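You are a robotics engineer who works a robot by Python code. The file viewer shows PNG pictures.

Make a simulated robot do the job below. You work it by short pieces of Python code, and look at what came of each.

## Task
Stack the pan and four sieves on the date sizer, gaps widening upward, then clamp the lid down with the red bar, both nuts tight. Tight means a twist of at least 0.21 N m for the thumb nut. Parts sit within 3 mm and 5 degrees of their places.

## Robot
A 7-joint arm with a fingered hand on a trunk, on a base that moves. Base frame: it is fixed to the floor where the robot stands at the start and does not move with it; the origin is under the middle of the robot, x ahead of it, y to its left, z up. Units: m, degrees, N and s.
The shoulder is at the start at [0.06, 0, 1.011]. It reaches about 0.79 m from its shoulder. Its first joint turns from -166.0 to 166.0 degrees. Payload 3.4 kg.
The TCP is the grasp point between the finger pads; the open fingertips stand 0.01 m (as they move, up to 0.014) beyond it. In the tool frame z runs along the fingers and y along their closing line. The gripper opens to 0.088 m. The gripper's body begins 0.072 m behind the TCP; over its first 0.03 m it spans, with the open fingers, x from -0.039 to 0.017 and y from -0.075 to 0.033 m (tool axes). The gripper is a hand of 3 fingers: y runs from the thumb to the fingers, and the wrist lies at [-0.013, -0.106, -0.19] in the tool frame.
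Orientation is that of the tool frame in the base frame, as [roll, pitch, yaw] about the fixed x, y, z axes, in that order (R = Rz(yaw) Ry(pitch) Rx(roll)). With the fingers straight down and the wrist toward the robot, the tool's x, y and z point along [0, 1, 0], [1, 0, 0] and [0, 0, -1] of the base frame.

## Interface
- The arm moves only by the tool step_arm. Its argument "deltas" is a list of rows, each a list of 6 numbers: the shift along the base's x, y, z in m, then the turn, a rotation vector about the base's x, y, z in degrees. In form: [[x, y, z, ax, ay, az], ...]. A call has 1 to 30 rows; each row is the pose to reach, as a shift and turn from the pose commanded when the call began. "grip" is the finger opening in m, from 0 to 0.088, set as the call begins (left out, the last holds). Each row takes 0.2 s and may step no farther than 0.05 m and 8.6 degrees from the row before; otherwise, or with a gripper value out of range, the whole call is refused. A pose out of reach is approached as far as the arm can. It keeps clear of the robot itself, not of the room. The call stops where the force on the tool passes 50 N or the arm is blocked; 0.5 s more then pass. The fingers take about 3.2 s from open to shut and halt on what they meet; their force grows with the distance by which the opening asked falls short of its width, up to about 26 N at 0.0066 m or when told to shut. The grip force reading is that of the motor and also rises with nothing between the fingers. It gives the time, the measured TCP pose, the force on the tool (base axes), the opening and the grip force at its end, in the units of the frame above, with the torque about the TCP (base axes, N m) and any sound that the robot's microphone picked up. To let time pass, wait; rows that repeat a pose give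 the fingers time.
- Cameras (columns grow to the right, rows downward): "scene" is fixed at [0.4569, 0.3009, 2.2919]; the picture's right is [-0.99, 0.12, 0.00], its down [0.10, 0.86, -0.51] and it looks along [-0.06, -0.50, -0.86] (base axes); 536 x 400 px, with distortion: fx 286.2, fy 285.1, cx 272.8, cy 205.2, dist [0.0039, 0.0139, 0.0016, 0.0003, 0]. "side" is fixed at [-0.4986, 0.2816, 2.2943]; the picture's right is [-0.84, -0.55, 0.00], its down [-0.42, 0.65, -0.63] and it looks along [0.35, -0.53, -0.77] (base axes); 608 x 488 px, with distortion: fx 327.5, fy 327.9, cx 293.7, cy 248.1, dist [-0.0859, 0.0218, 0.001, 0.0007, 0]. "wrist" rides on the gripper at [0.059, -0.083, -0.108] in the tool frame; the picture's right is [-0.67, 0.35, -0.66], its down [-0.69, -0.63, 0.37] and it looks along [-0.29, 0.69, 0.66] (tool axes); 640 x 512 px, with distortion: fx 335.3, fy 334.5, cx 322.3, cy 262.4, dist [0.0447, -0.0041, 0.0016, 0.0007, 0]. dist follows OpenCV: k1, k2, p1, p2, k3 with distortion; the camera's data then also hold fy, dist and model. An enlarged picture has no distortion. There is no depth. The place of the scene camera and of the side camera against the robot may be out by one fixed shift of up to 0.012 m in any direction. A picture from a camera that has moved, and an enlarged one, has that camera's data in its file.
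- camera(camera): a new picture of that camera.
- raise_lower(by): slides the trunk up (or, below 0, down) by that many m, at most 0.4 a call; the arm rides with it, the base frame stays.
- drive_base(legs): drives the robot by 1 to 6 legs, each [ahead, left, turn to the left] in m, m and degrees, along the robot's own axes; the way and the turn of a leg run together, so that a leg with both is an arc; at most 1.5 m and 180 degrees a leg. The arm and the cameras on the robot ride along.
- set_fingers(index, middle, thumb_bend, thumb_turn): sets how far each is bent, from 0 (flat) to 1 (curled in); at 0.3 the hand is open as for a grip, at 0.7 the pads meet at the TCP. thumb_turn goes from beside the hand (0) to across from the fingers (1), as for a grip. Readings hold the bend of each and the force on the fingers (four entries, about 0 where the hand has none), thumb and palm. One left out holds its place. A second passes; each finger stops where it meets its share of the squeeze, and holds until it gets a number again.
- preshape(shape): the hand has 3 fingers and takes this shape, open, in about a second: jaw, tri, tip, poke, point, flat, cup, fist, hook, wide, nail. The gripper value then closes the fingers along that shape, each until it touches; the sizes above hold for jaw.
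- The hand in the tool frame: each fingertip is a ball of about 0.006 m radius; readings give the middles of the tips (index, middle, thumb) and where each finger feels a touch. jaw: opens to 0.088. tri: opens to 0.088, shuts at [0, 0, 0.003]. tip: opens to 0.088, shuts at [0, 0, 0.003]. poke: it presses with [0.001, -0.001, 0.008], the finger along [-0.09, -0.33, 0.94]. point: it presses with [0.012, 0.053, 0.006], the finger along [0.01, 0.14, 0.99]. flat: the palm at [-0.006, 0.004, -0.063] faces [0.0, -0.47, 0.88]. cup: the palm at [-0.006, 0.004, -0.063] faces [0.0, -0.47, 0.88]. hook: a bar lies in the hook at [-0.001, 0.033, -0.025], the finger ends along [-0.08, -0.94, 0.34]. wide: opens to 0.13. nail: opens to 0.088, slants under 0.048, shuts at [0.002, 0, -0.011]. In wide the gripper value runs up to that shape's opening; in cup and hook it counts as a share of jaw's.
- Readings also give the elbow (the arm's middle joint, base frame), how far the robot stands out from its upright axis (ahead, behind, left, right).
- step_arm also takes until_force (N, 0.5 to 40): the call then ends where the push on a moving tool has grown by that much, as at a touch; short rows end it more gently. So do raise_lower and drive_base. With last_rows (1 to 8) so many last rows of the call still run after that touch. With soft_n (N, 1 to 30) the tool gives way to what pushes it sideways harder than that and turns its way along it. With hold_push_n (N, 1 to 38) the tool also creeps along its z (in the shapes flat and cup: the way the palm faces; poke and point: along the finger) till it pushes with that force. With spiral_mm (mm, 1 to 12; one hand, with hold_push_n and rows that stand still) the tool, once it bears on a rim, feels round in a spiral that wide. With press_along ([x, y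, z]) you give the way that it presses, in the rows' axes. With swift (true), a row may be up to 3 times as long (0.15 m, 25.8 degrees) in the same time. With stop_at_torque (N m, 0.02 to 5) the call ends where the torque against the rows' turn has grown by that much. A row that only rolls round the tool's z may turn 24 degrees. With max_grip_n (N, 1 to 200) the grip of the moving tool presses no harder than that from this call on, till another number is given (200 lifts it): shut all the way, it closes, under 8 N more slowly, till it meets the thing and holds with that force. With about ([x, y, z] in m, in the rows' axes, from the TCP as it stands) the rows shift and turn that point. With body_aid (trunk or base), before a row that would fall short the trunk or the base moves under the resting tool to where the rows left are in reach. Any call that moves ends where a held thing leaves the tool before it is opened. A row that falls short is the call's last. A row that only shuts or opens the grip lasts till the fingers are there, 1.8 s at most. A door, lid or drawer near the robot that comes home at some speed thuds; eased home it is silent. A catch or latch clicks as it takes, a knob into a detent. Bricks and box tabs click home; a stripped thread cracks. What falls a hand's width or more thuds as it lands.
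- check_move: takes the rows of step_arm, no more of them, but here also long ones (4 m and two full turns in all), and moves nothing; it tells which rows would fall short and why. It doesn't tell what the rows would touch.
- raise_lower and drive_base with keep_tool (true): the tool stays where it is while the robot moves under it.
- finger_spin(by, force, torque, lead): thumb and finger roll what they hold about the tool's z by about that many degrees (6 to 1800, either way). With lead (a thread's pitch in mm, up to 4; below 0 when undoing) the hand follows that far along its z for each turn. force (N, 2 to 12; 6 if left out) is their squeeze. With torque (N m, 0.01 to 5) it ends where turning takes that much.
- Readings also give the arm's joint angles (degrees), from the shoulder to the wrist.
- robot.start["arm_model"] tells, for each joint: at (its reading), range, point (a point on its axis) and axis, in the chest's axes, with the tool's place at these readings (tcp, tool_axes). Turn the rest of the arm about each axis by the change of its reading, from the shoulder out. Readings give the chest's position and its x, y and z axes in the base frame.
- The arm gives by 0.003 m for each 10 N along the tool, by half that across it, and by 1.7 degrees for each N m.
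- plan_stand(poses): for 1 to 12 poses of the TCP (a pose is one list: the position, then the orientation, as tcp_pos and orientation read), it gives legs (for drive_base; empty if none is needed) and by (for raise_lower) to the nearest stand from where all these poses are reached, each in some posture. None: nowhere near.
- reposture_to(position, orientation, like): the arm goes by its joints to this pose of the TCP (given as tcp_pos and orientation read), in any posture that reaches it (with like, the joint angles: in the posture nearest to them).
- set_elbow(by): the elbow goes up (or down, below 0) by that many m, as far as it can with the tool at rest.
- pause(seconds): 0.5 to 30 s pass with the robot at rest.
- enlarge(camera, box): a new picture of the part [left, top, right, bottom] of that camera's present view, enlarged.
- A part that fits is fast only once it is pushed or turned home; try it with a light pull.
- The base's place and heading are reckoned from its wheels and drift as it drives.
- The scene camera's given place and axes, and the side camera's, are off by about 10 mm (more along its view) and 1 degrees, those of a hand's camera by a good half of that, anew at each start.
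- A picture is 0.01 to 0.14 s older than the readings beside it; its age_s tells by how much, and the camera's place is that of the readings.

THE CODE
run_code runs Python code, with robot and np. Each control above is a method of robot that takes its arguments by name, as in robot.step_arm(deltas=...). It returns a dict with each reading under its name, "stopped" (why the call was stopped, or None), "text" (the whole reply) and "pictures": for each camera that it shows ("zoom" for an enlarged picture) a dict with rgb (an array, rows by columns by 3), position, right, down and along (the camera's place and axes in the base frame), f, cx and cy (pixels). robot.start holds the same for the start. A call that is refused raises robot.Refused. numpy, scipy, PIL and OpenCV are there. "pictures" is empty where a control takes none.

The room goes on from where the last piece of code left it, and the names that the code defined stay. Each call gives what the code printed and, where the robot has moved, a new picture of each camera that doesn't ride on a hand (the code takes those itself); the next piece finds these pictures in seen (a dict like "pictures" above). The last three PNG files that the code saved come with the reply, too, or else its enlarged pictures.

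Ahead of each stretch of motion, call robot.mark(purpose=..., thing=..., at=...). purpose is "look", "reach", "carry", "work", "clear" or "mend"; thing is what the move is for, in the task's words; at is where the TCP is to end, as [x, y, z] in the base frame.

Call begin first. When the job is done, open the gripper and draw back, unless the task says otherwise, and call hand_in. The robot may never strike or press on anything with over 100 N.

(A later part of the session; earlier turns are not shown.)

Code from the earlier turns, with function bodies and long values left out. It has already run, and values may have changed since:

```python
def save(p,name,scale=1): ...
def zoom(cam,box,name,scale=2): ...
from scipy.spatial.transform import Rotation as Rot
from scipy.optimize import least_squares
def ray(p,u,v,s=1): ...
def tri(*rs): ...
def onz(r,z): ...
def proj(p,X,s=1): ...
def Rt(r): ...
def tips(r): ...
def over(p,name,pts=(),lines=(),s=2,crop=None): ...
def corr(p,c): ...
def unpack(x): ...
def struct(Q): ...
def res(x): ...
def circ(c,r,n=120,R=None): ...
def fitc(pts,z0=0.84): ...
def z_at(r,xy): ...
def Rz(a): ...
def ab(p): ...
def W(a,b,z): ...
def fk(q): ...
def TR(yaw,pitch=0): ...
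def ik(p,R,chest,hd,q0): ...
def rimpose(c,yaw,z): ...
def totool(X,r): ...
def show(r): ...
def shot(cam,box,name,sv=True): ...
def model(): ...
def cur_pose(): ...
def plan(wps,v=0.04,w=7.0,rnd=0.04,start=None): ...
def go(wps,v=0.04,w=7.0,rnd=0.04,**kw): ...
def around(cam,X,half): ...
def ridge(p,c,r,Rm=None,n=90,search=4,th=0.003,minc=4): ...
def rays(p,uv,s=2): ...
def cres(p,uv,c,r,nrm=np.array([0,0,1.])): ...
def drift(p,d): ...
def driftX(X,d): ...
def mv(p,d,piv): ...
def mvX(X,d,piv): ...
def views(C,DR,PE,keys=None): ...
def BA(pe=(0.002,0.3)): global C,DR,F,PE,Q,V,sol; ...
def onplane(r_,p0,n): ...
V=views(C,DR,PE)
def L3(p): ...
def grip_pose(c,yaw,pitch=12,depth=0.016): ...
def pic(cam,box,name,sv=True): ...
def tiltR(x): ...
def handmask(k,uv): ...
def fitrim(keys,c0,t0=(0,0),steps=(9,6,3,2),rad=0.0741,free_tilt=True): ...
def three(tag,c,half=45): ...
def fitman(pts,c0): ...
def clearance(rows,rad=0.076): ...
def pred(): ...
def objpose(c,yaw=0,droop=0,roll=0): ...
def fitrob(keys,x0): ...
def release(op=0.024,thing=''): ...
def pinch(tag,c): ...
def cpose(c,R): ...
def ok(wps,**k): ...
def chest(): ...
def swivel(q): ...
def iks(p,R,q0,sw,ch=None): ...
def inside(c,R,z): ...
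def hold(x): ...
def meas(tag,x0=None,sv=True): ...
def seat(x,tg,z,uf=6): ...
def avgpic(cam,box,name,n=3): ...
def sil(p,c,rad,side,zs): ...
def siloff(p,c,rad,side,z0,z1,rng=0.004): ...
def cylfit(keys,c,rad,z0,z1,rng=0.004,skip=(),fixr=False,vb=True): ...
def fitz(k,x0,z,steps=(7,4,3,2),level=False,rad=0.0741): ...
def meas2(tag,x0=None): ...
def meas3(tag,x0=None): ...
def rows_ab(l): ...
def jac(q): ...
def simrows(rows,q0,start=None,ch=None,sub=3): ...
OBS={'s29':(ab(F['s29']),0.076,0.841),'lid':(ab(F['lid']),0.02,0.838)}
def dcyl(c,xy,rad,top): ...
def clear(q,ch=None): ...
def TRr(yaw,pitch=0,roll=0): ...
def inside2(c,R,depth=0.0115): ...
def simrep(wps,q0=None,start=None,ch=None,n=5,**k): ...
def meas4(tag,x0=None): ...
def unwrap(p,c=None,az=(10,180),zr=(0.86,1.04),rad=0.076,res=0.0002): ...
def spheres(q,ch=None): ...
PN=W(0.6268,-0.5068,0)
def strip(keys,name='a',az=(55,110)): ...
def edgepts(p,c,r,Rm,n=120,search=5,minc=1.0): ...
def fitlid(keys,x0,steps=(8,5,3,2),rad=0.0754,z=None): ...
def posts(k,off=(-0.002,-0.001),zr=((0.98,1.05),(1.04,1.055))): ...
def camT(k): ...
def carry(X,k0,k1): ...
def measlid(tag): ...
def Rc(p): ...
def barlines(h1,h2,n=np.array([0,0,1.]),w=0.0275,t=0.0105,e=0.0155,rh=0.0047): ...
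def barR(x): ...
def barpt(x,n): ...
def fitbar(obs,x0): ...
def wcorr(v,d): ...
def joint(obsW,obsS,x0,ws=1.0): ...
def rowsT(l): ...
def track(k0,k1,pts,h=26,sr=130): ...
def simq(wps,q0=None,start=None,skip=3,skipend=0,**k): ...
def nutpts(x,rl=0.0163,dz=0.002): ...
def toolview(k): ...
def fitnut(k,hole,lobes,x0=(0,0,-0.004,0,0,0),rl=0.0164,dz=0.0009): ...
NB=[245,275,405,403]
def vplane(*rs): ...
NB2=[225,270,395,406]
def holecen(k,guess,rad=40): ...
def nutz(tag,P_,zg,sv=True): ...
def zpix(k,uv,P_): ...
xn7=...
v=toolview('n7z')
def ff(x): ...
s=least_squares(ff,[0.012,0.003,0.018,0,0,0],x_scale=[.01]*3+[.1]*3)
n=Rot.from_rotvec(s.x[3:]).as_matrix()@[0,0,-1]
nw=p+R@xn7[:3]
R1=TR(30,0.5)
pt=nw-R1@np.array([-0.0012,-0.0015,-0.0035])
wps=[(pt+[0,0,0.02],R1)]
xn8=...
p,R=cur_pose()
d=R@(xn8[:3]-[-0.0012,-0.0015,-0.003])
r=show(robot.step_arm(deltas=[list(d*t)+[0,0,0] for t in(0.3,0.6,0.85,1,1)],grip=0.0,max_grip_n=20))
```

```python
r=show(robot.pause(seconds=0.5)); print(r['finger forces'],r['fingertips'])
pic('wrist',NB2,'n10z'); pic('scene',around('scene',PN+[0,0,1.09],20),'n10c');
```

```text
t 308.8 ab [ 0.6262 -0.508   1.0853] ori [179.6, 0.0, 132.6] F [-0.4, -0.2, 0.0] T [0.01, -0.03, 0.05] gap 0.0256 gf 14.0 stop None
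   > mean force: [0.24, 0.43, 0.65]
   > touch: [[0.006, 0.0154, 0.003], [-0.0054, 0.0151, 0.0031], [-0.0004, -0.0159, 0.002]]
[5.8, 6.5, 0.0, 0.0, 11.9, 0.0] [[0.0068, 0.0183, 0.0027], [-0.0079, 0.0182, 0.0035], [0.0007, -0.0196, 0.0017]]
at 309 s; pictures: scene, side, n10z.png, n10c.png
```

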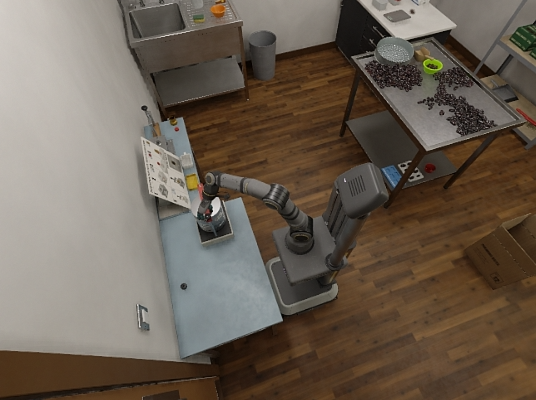

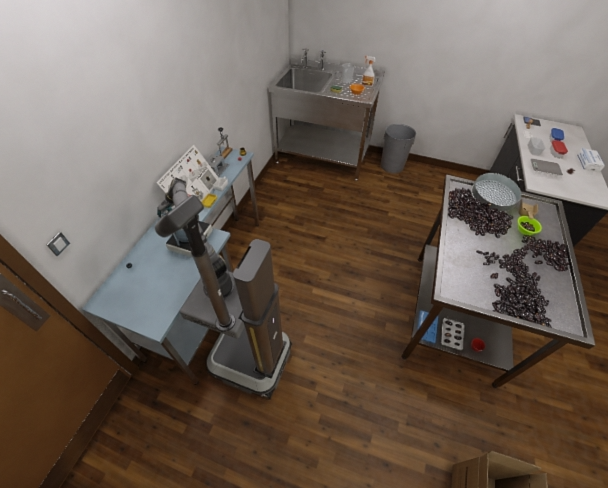

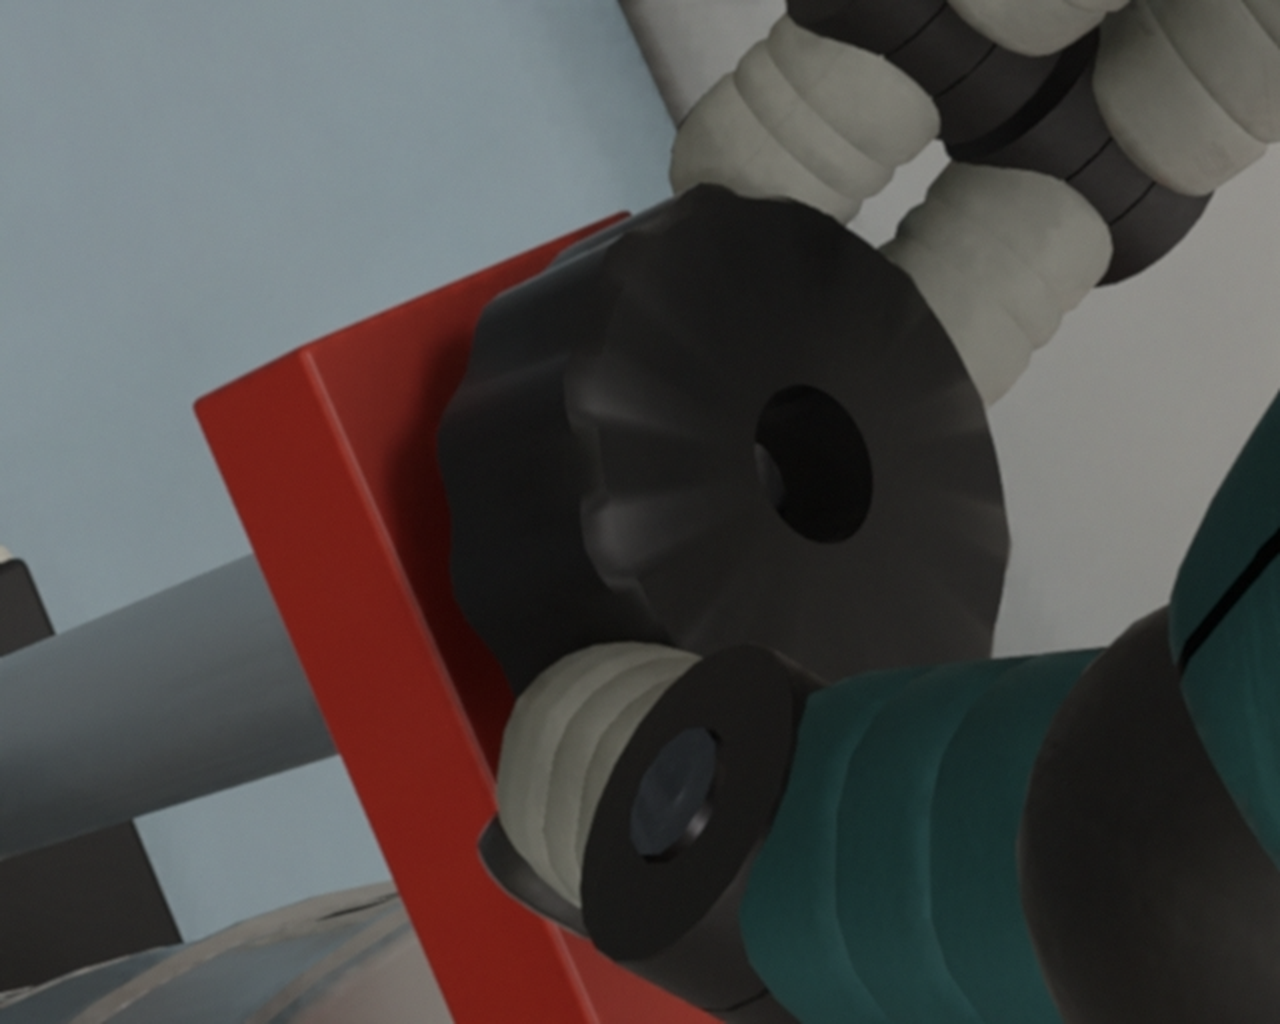

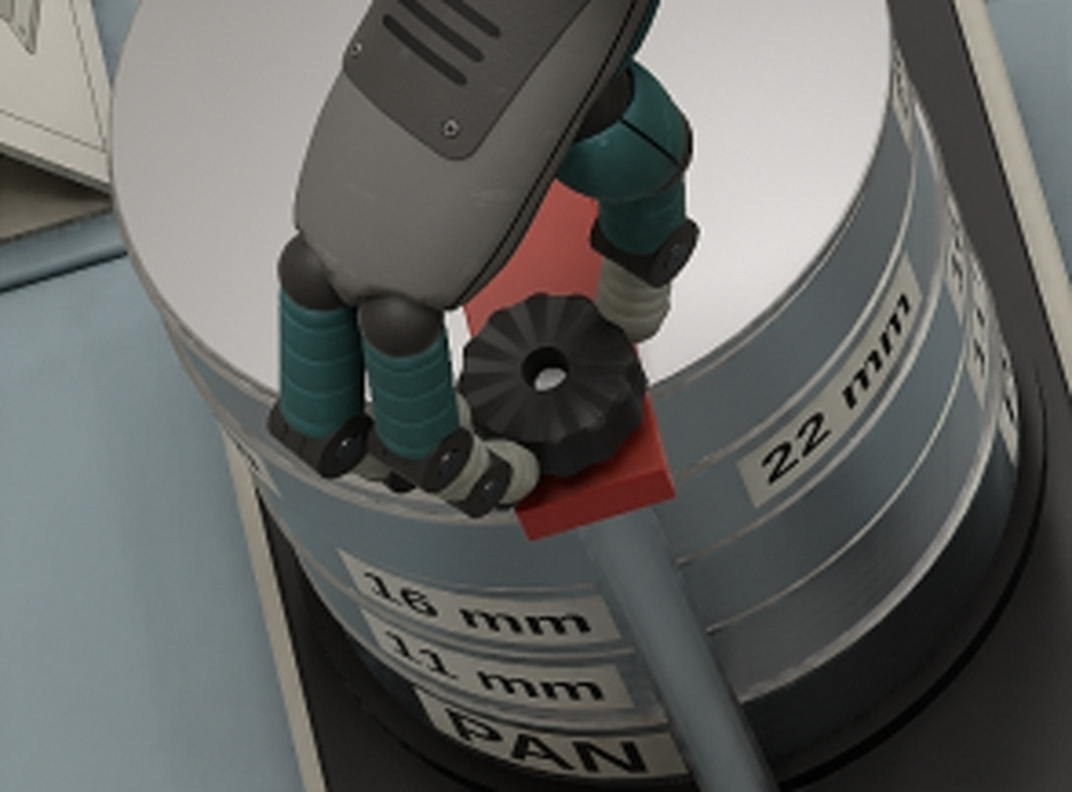

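```python
p,R=cur_pose(); robot.mark(purpose='work',thing='thumb nut',at=L3(p))
abt=L3(R@np.array([-0.0005,-0.001,0]))
rows=[[0,0,0,0,0,-1.5*i] for i in range(1,29)]
print(robot.check_move(deltas=rows)['text'][:100])
r=show(robot.step_arm(deltas=rows,stop_at_torque=0.26,about=abt)); print(r['finger forces'],r['fingertips'],r['joint angles'])
pic('wrist',NB2,'n11z'); pic('scene',around('scene',PN+[0,0,1.09],20),'n11c');
```

```text
every row is in reach
fingertips at the last pose, as now bent (base frame): [[0.74, -0.352, 1.083],
t 315.3 ab [ 0.6267 -0.5043  1.0859] ori [179.3, -0.1, 109.1] F [-1.9, 3.2, 0.3] T [0.0, -0.02, 0.22] gap 0.0213 gf 20.2 stop stopped in row 19: the torque grew by the amount asked; the commanded pose is now the measured one
   > touch: [[0.0059, 0.0113, 0.0031], [-0.0069, 0.0148, 0.0021], [-0.0004, -0.016, 0.0024]]
   > joints allow a turn about the tool's z of: [30.0, -90.0]
   > stopped in row 19: the torque grew by the amount asked; the commanded pose is now the measured one
[8.6, 10.9, 0.0, 0.0, 17.6, 0.0] [[0.0078, 0.0151, 0.0031], [-0.007, 0.0176, 0.0032], [-0.0013, -0.0193, 0.002]] [16.3, 10.4, -24.9, 102.9, 43.2, 48.0, -70.3]
at 315 s; pictures: scene, side, n11z.png, n11c.png
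```

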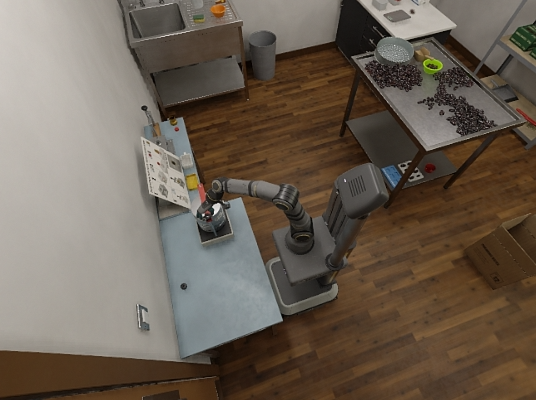

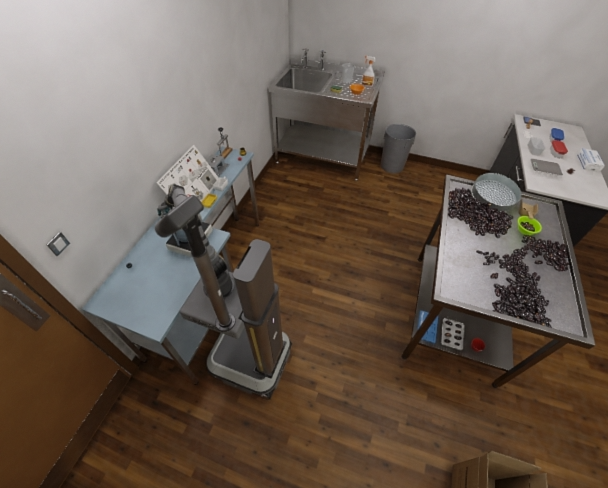

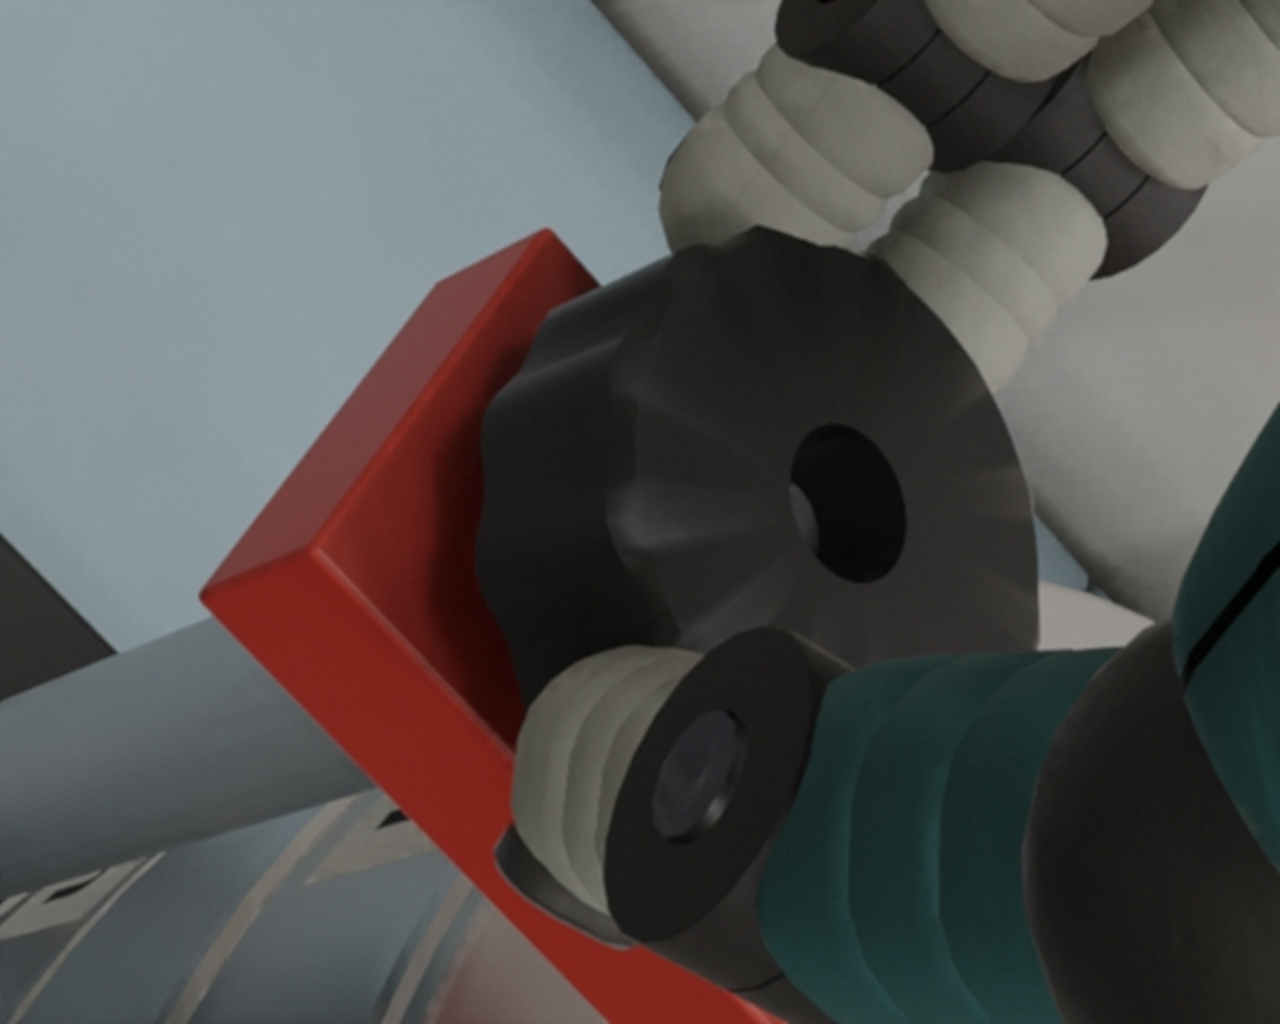

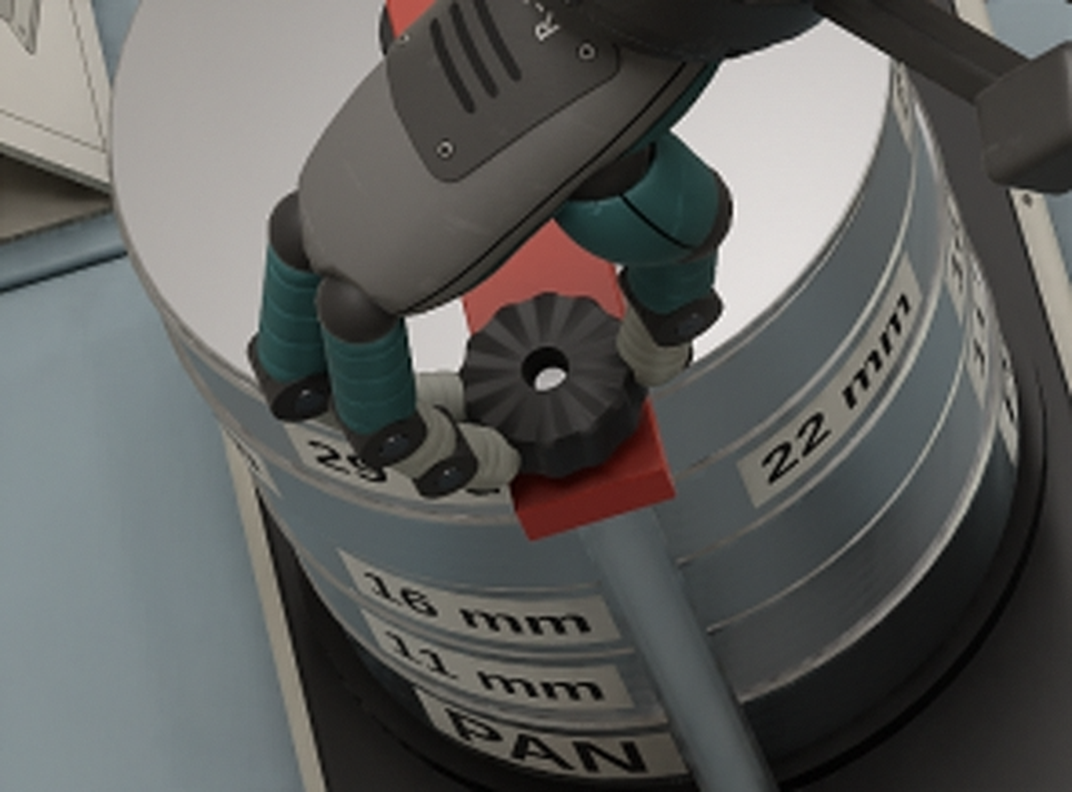

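```python
xn10=fitnut('n10z',(814,464),{2:(981,388),3:(1010,543),8:(587,545),9:(568,385),10:(612,250),11:(702,184)})
xn11=fitnut('n11z',(848,503),{0:(759,226),1:(867,254),2:(966,357),3:(1030,490),4:(1039,635),9:(607,510),10:(614,358),11:(678,250)})
c=robot.camera(camera='wrist'); print([k for k in c], c['text'][:300])
```

```text
nut top in tool [-0.0021  0.0002 -0.0013] tilt xy [-0.8  0.3] phase 65.8 rms 2.8
nut top in tool [-0.0041 -0.0011 -0.0027] tilt xy [ 3.9 -1.1] phase 48.7 rms 4.4
['stopped', 'text', 'taken', 'pictures'] taken
at 315 s; pictures: none, as the robot has not moved
```

```python
p,R=cur_pose(); d=R@np.array([-0.0025,0,0])
rows=[list(d*min(1,i/4))+[0,0,-1.0*i] for i in range(1,19)]
r=show(robot.step_arm(deltas=rows,stop_at_torque=0.09,max_grip_n=22)); print(r['finger forces'],r['fingertips'],r['joint angles'])
pic('wrist',NB2,'n12z'); pic('scene',around('scene',PN+[0,0,1.09],20),'n12c');
```

```text
t 317.1 ab [ 0.6269 -0.5043  1.0859] ori [179.2, -0.2, 105.9] F [-1.3, 2.3, -0.7] T [0.03, -0.03, 0.3] gap 0.0213 gf 22.0 stop stopped in row 5: the torque grew by the amount asked; the commanded pose is now the measured one
   > touch: [[0.0058, 0.0117, 0.0038], [-0.0075, 0.0155, 0.0025], [-0.0011, -0.0151, 0.002]]
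   > joints allow a turn about the tool's z of: [20.0, -100.0]
   > stopped in row 5: the torque grew by the amount asked; the commanded pose is now the measured one
[8.6, 12.2, 0.1, 0.1, 19.4, 0.0] [[0.0078, 0.0151, 0.0031], [-0.007, 0.0176, 0.0032], [-0.0013, -0.0193, 0.002]] [15.3, 9.5, -25.1, 104.0, 42.0, 45.6, -66.6]
at 317 s; pictures: scene, side, n12z.png, n12c.png
```

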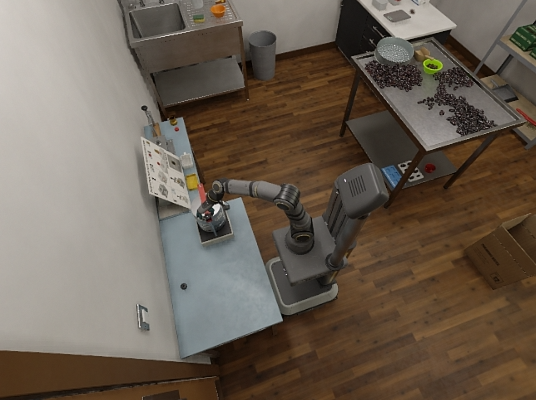

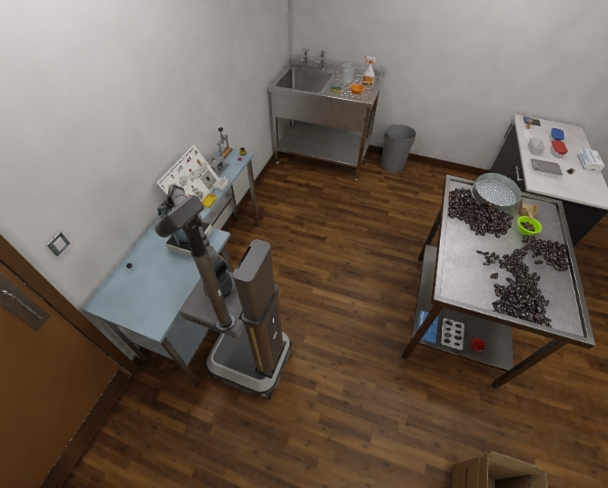

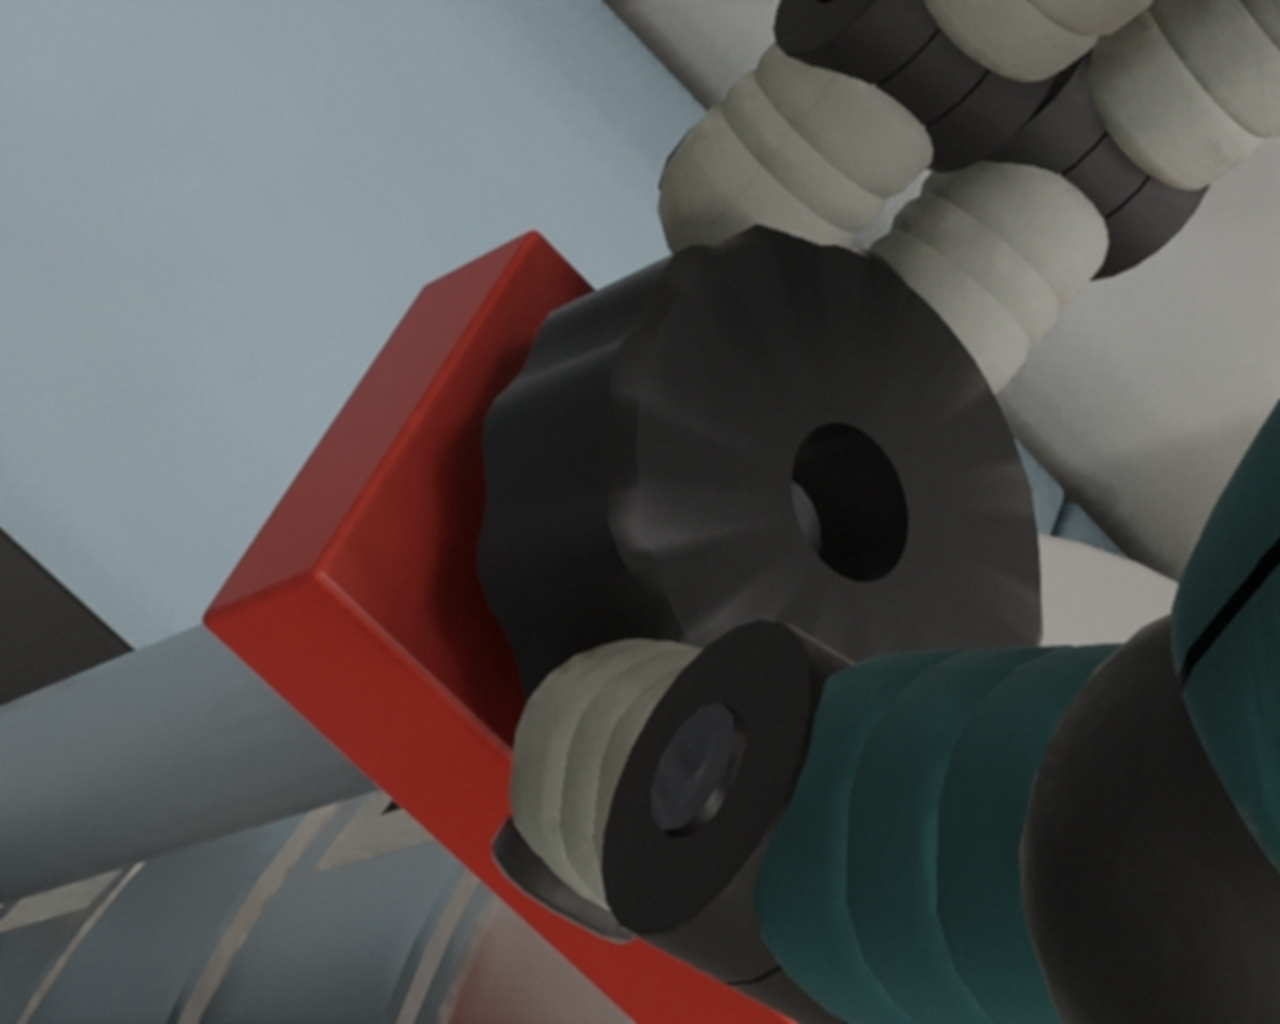

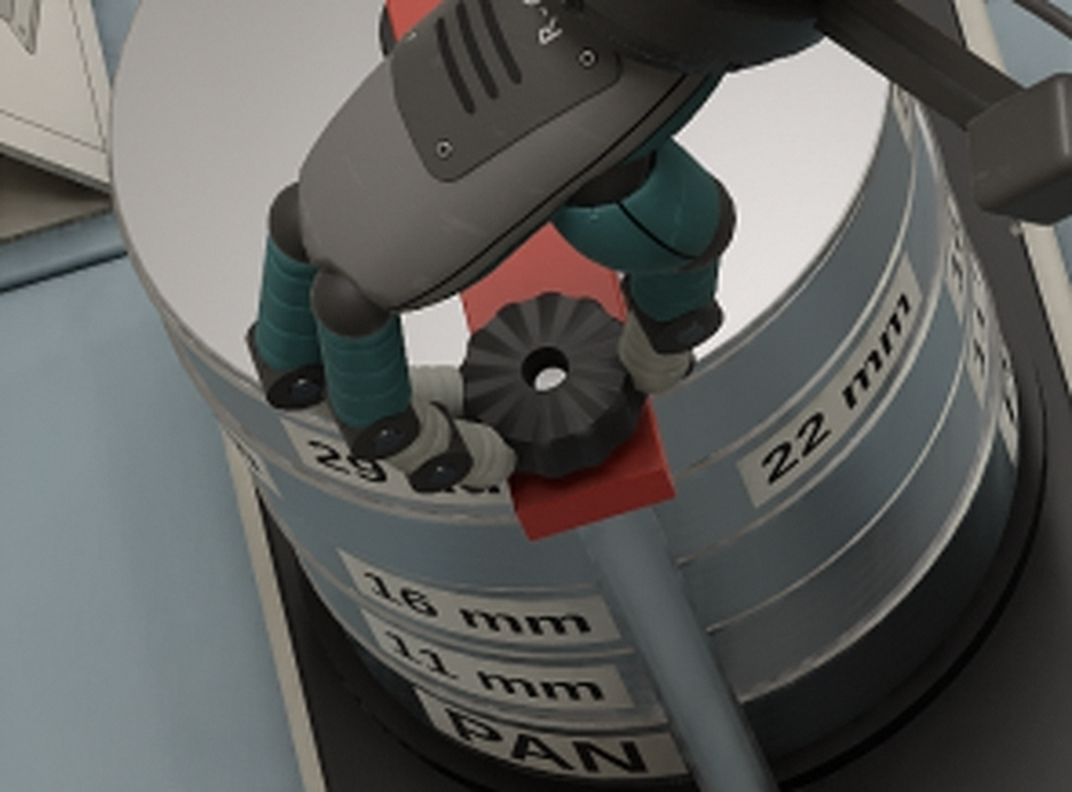

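```python
r=release(0.046,'thumb nut'); print(r['finger forces'])
pic('scene',around('scene',PN+[0,0,1.09],20),'n13c')
OBS['nut']=(np.array([0.6268,-0.5068]),0.0165,1.0895)
p,R=cur_pose(); Rn=TR(-20,0.5)
wps=[(p+[0,0,0.04],R),(W(0.74,-0.42,1.10),TR(-10)),(W(0.83,-0.32,0.95),Rn),(W(0.843,-0.302,0.89),Rn),(W(0.844,-0.301,0.85),Rn)]
simq(wps)
assert max(r['finger forces'])<0.5
robot.mark(purpose='reach',thing='thumb nut',at=L3(W(0.8525,-0.3035,0.816)))
r=go(wps,v=0.035); print(r['joint angles'])
r=show(robot.preshape(shape='tip'))
pic('wrist',around('wrist',W(0.8539,-0.3022,0.812),70),'m1z'); pic('scene',around('scene',W(0.8539,-0.3022,0.83),20),'m1c');
```

```text
t 318.5 ab [ 0.6261 -0.5059  1.0866] ori [179.1, -0.3, 105.5] F [-0.6, -0.4, -0.3] T [-0.02, 0.01, 0.04] gap 0.0448 gf 0.1 stop None
   > mean force: [-0.63, 1.04, 0.13]
   > joints allow a turn about the tool's z of: [20.0, -100.0]
[0.0, 0.0, 0.0, 0.1, 0.1, 0.1]
  rows 14 end [-19.  66. -29.  66.  21.  19.  16.] sw -27 margin [144.  52. 116.  43. 123.  68. 107.] maxstep 12 {'postN': (0.029, 'tip', 3), 'wall': (0.041, 'tip', 14), 'bar': (0.036, 'tip', 3), 'nut': (0.019, 'tip', 3)}
t 322.4 ab [ 0.8462 -0.3009  0.8488] ori [179.4, 0.0, 82.9] F [0.8, -0.9, 0.0] T [0.02, 0.02, 0.01] gap 0.0451 gf 0.1 stop None
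   > joints allow a turn about the tool's z of: [40.0, -70.0]
[-18.1, 66.2, -28.4, 65.2, 19.7, 18.9, 16.5]
t 323.3 ab [ 0.8463 -0.3009  0.8489] ori [179.4, 0.0, 82.9] F [-0.1, -0.8, 0.6] T [-0.02, 0.01, 0.0] gap 0.0795 gf 0.1 stop None
at 324 s; pictures: scene, side, n13c.png, m1z.png, m1c.png
```

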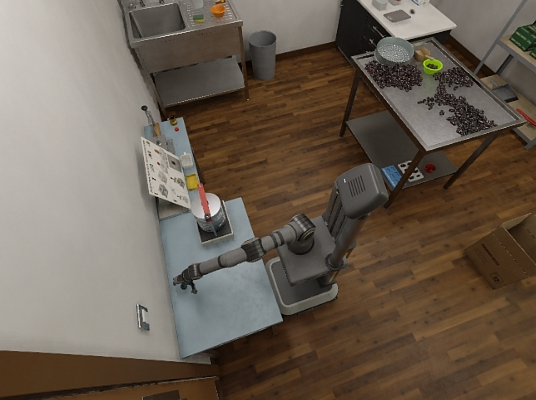

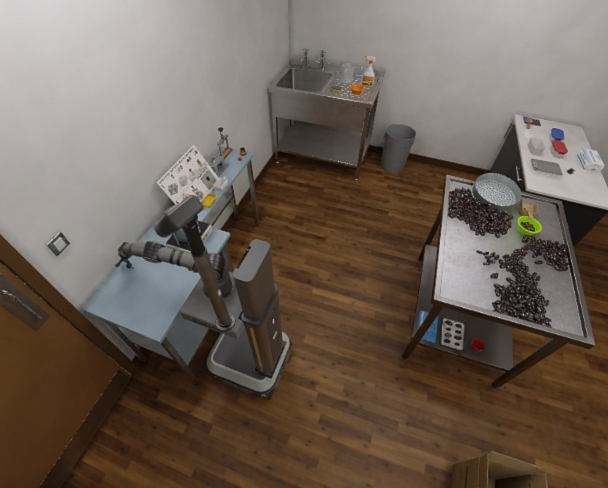

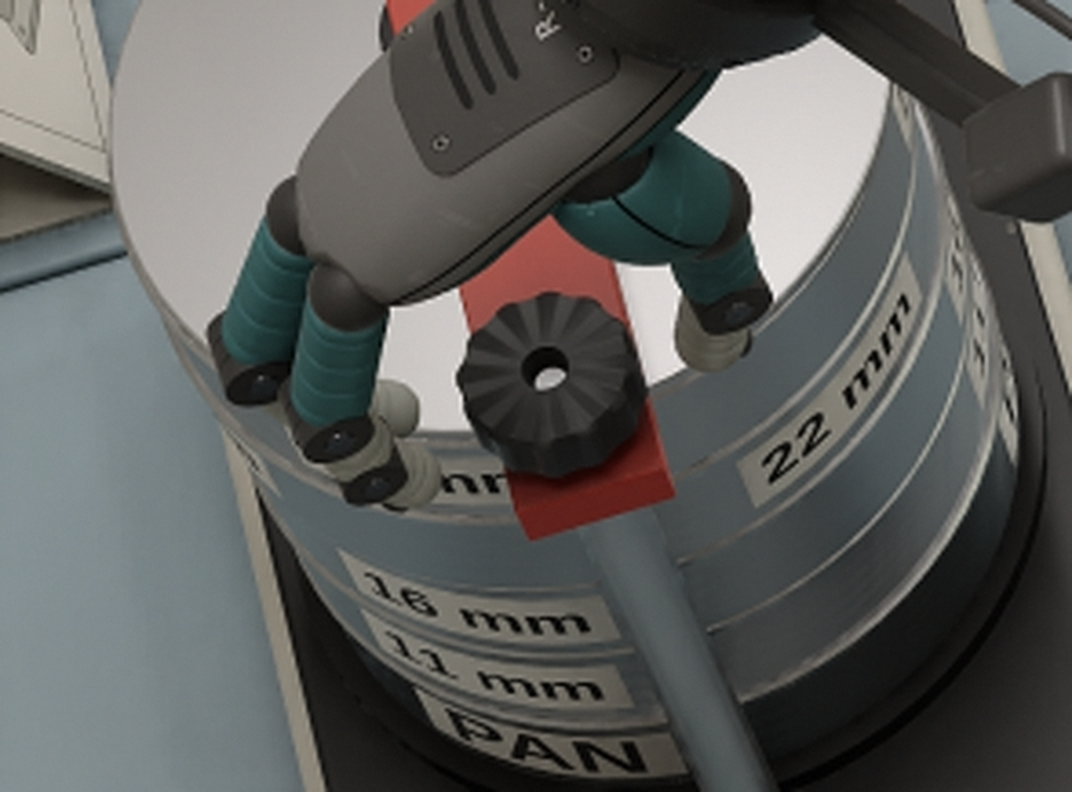

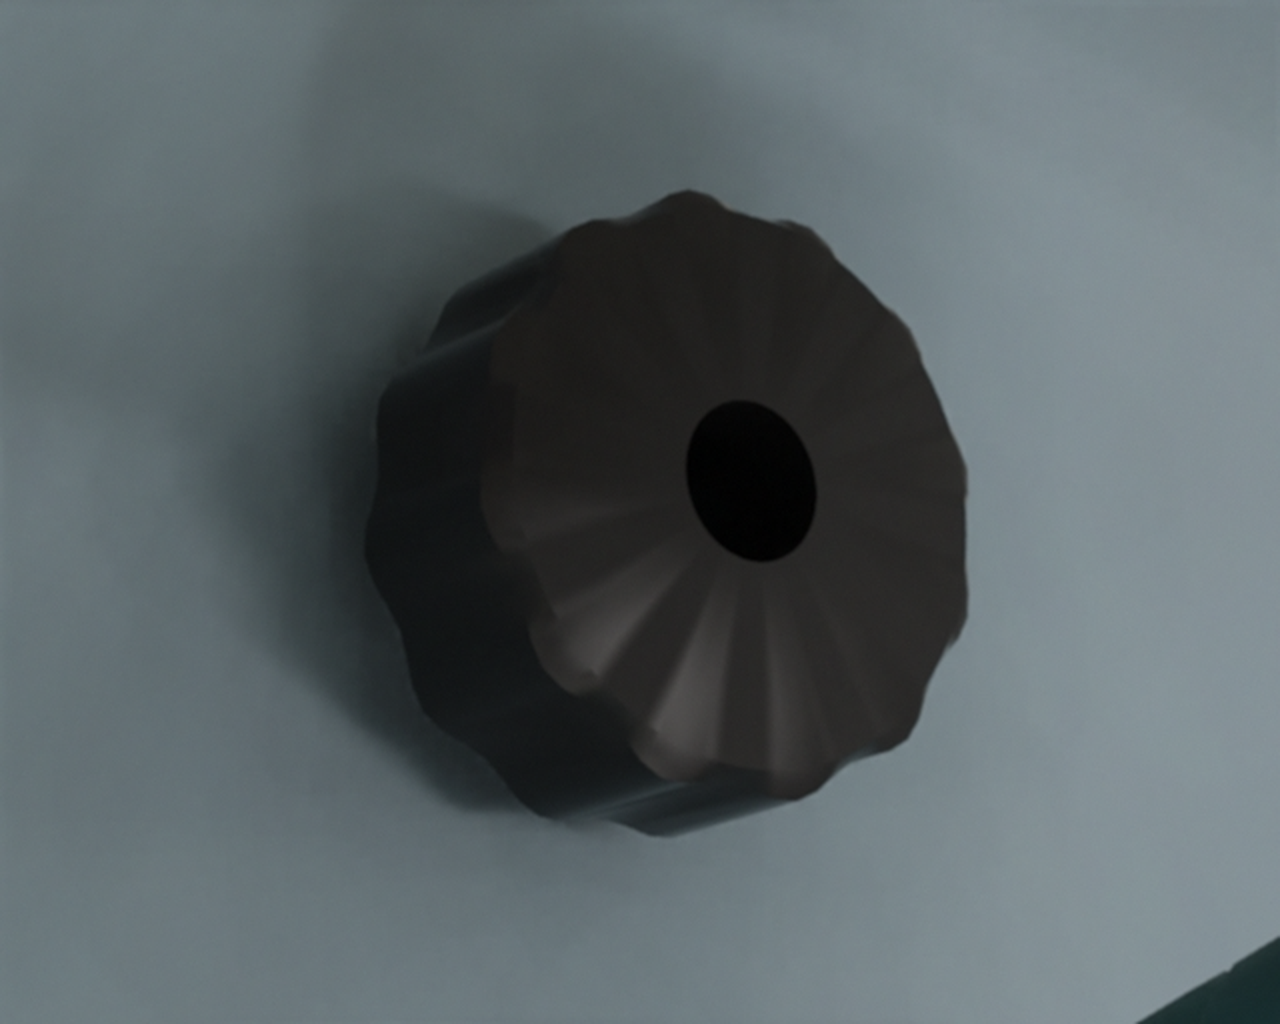

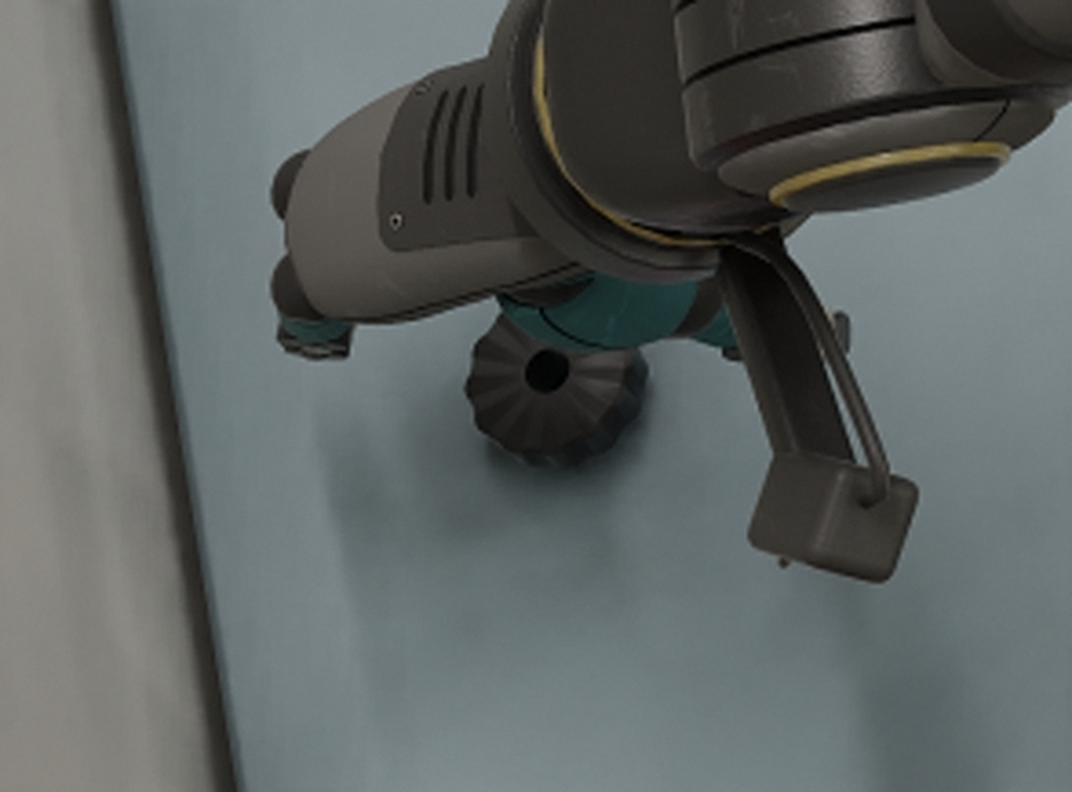

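```python
xm1=fitnut('m1z',(751,481),{0:(687,190),1:(803,226),2:(908,331),3:(967,477),4:(964,627),5:(903,742),6:(792,799),7:(663,773),8:(541,660),9:(482,495),10:(497,335),11:(583,225)},x0=(0,0.008,0.03,0,0,0))
p,R=cur_pose(); d=R@(xm1[:3]-[-0.0008,-0.001,-0.003]); print(ab(d),ab(p+d))
assert 0.813<(p+d)[2]<0.819
r=go([(p+d+[0,0,0.018],R),(p+d,R)],v=0.008,grip=0.046); print(r['fingertips'],r['finger forces'])
pic('wrist',[250,270,400,390],'m2z');
```

```text
nut top in tool [0.0001 0.0071 0.0289] tilt xy [2.  0.8] phase 48.4 rms 3.0
[ 0.0083 -0.002  -0.0318] [ 0.8546 -0.3029  0.8171]
t 327.3 ab [ 0.8543 -0.3037  0.8162] ori [179.4, 0.0, 82.9] F [-0.3, 0.1, -0.6] T [0.01, -0.01, -0.01] gap 0.0453 gf 0.0 stop None
   > joints allow a turn about the tool's z of: [40.0, -60.0]
[[-0.0004, 0.0289, 0.0047], [-0.0077, -0.0032, -0.0402], [0.0006, -0.0283, 0.0026]] [0.0, 0.0, 0.1, 0.0, 0.0, 0.1]
at 327 s; pictures: scene, side, m2z.png
```

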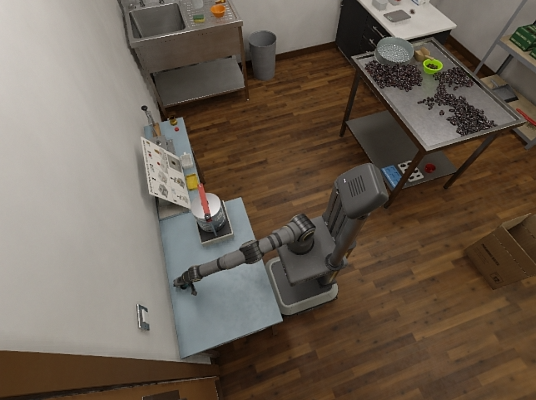

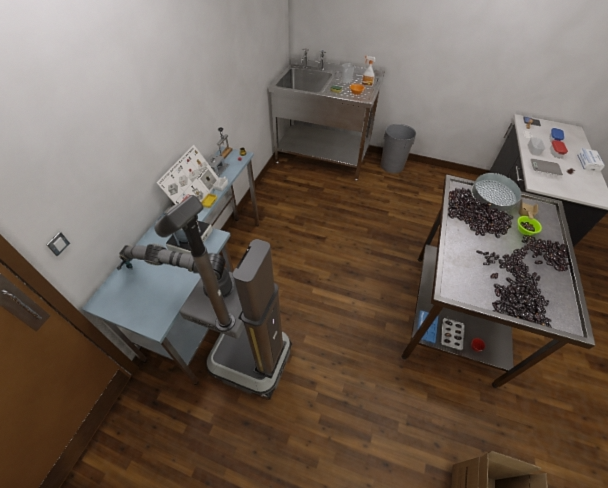

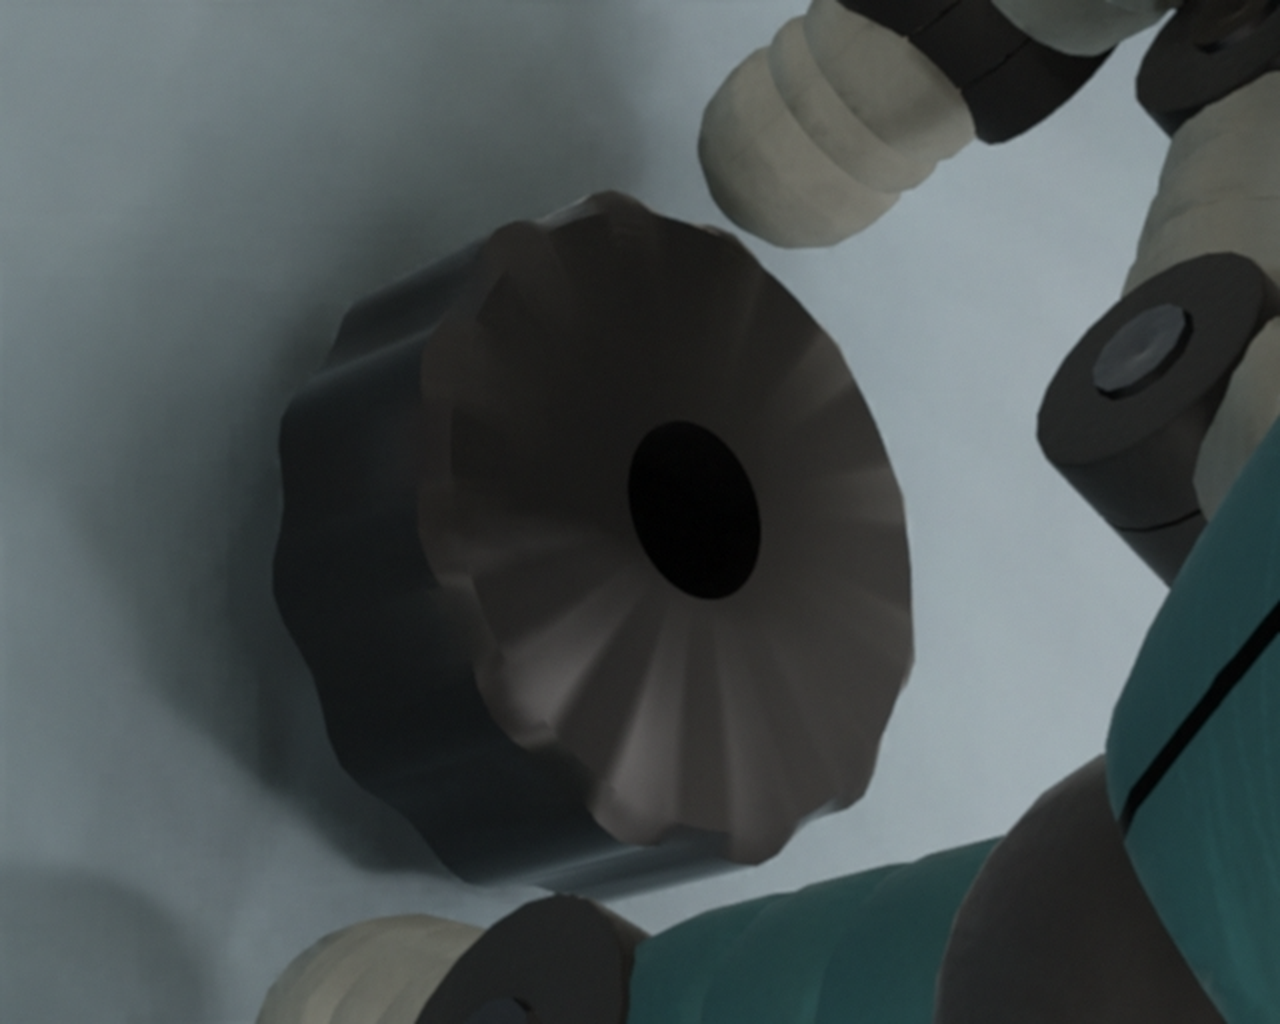

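```python
p,R=cur_pose(); d=R@np.array([0.0004,0,0])
r=show(robot.step_arm(deltas=[list(d)+[0,0,0]]*5,grip=0.0,max_grip_n=8)); print(r['finger forces'],r['fingertips'])
pic('wrist',NB,'m3z')
p,R=cur_pose(); Re=TR(-20,0.4)
pe=W(0.6282-0.0018,-0.7006-0.002,1.109)-Re@np.array([-0.0006,-0.0022,0])
wps=[(p+W(-0.005,0,0.08),R),(W(0.78,-0.40,1.08),R),(W(0.70,-0.58,1.135),Re),(pe+[0,0,0.02],Re),(pe,Re)]
print(ok(wps)); simq(wps);
```

```text
t 329.6 ab [ 0.854  -0.3024  0.8157] ori [179.4, 0.0, 82.9] F [0.5, 0.6, 0.2] T [0.0, 0.01, 0.04] gap 0.0242 gf 8.1 stop None
   > mean force: [0.19, -0.16, -0.1]
   > touch: [[-0.0003, 0.0132, 0.0045], -, [-0.0005, -0.0165, 0.0027]]
   > joints allow a turn about the tool's z of: [30.0, -60.0]
[8.5, 0.1, 0.0, 0.0, 8.5, 0.1] [[0.0003, 0.0175, 0.0034], [-0.006, -0.003, -0.0482], [-0.0004, -0.0212, 0.0033]]
True
  rows 19 end [ 38.  35. -23.  64.  41.  56. -50.] sw -14 margin [126.  47. 117.  58. 123.  58. 122.] maxstep 7 {'postF': (0.018, 'tip', 19), 'wall': (0.044, 'palm', 2), 'bar': (0.026, 'tip', 19)}
at 330 s; pictures: scene, side, m3z.png
```

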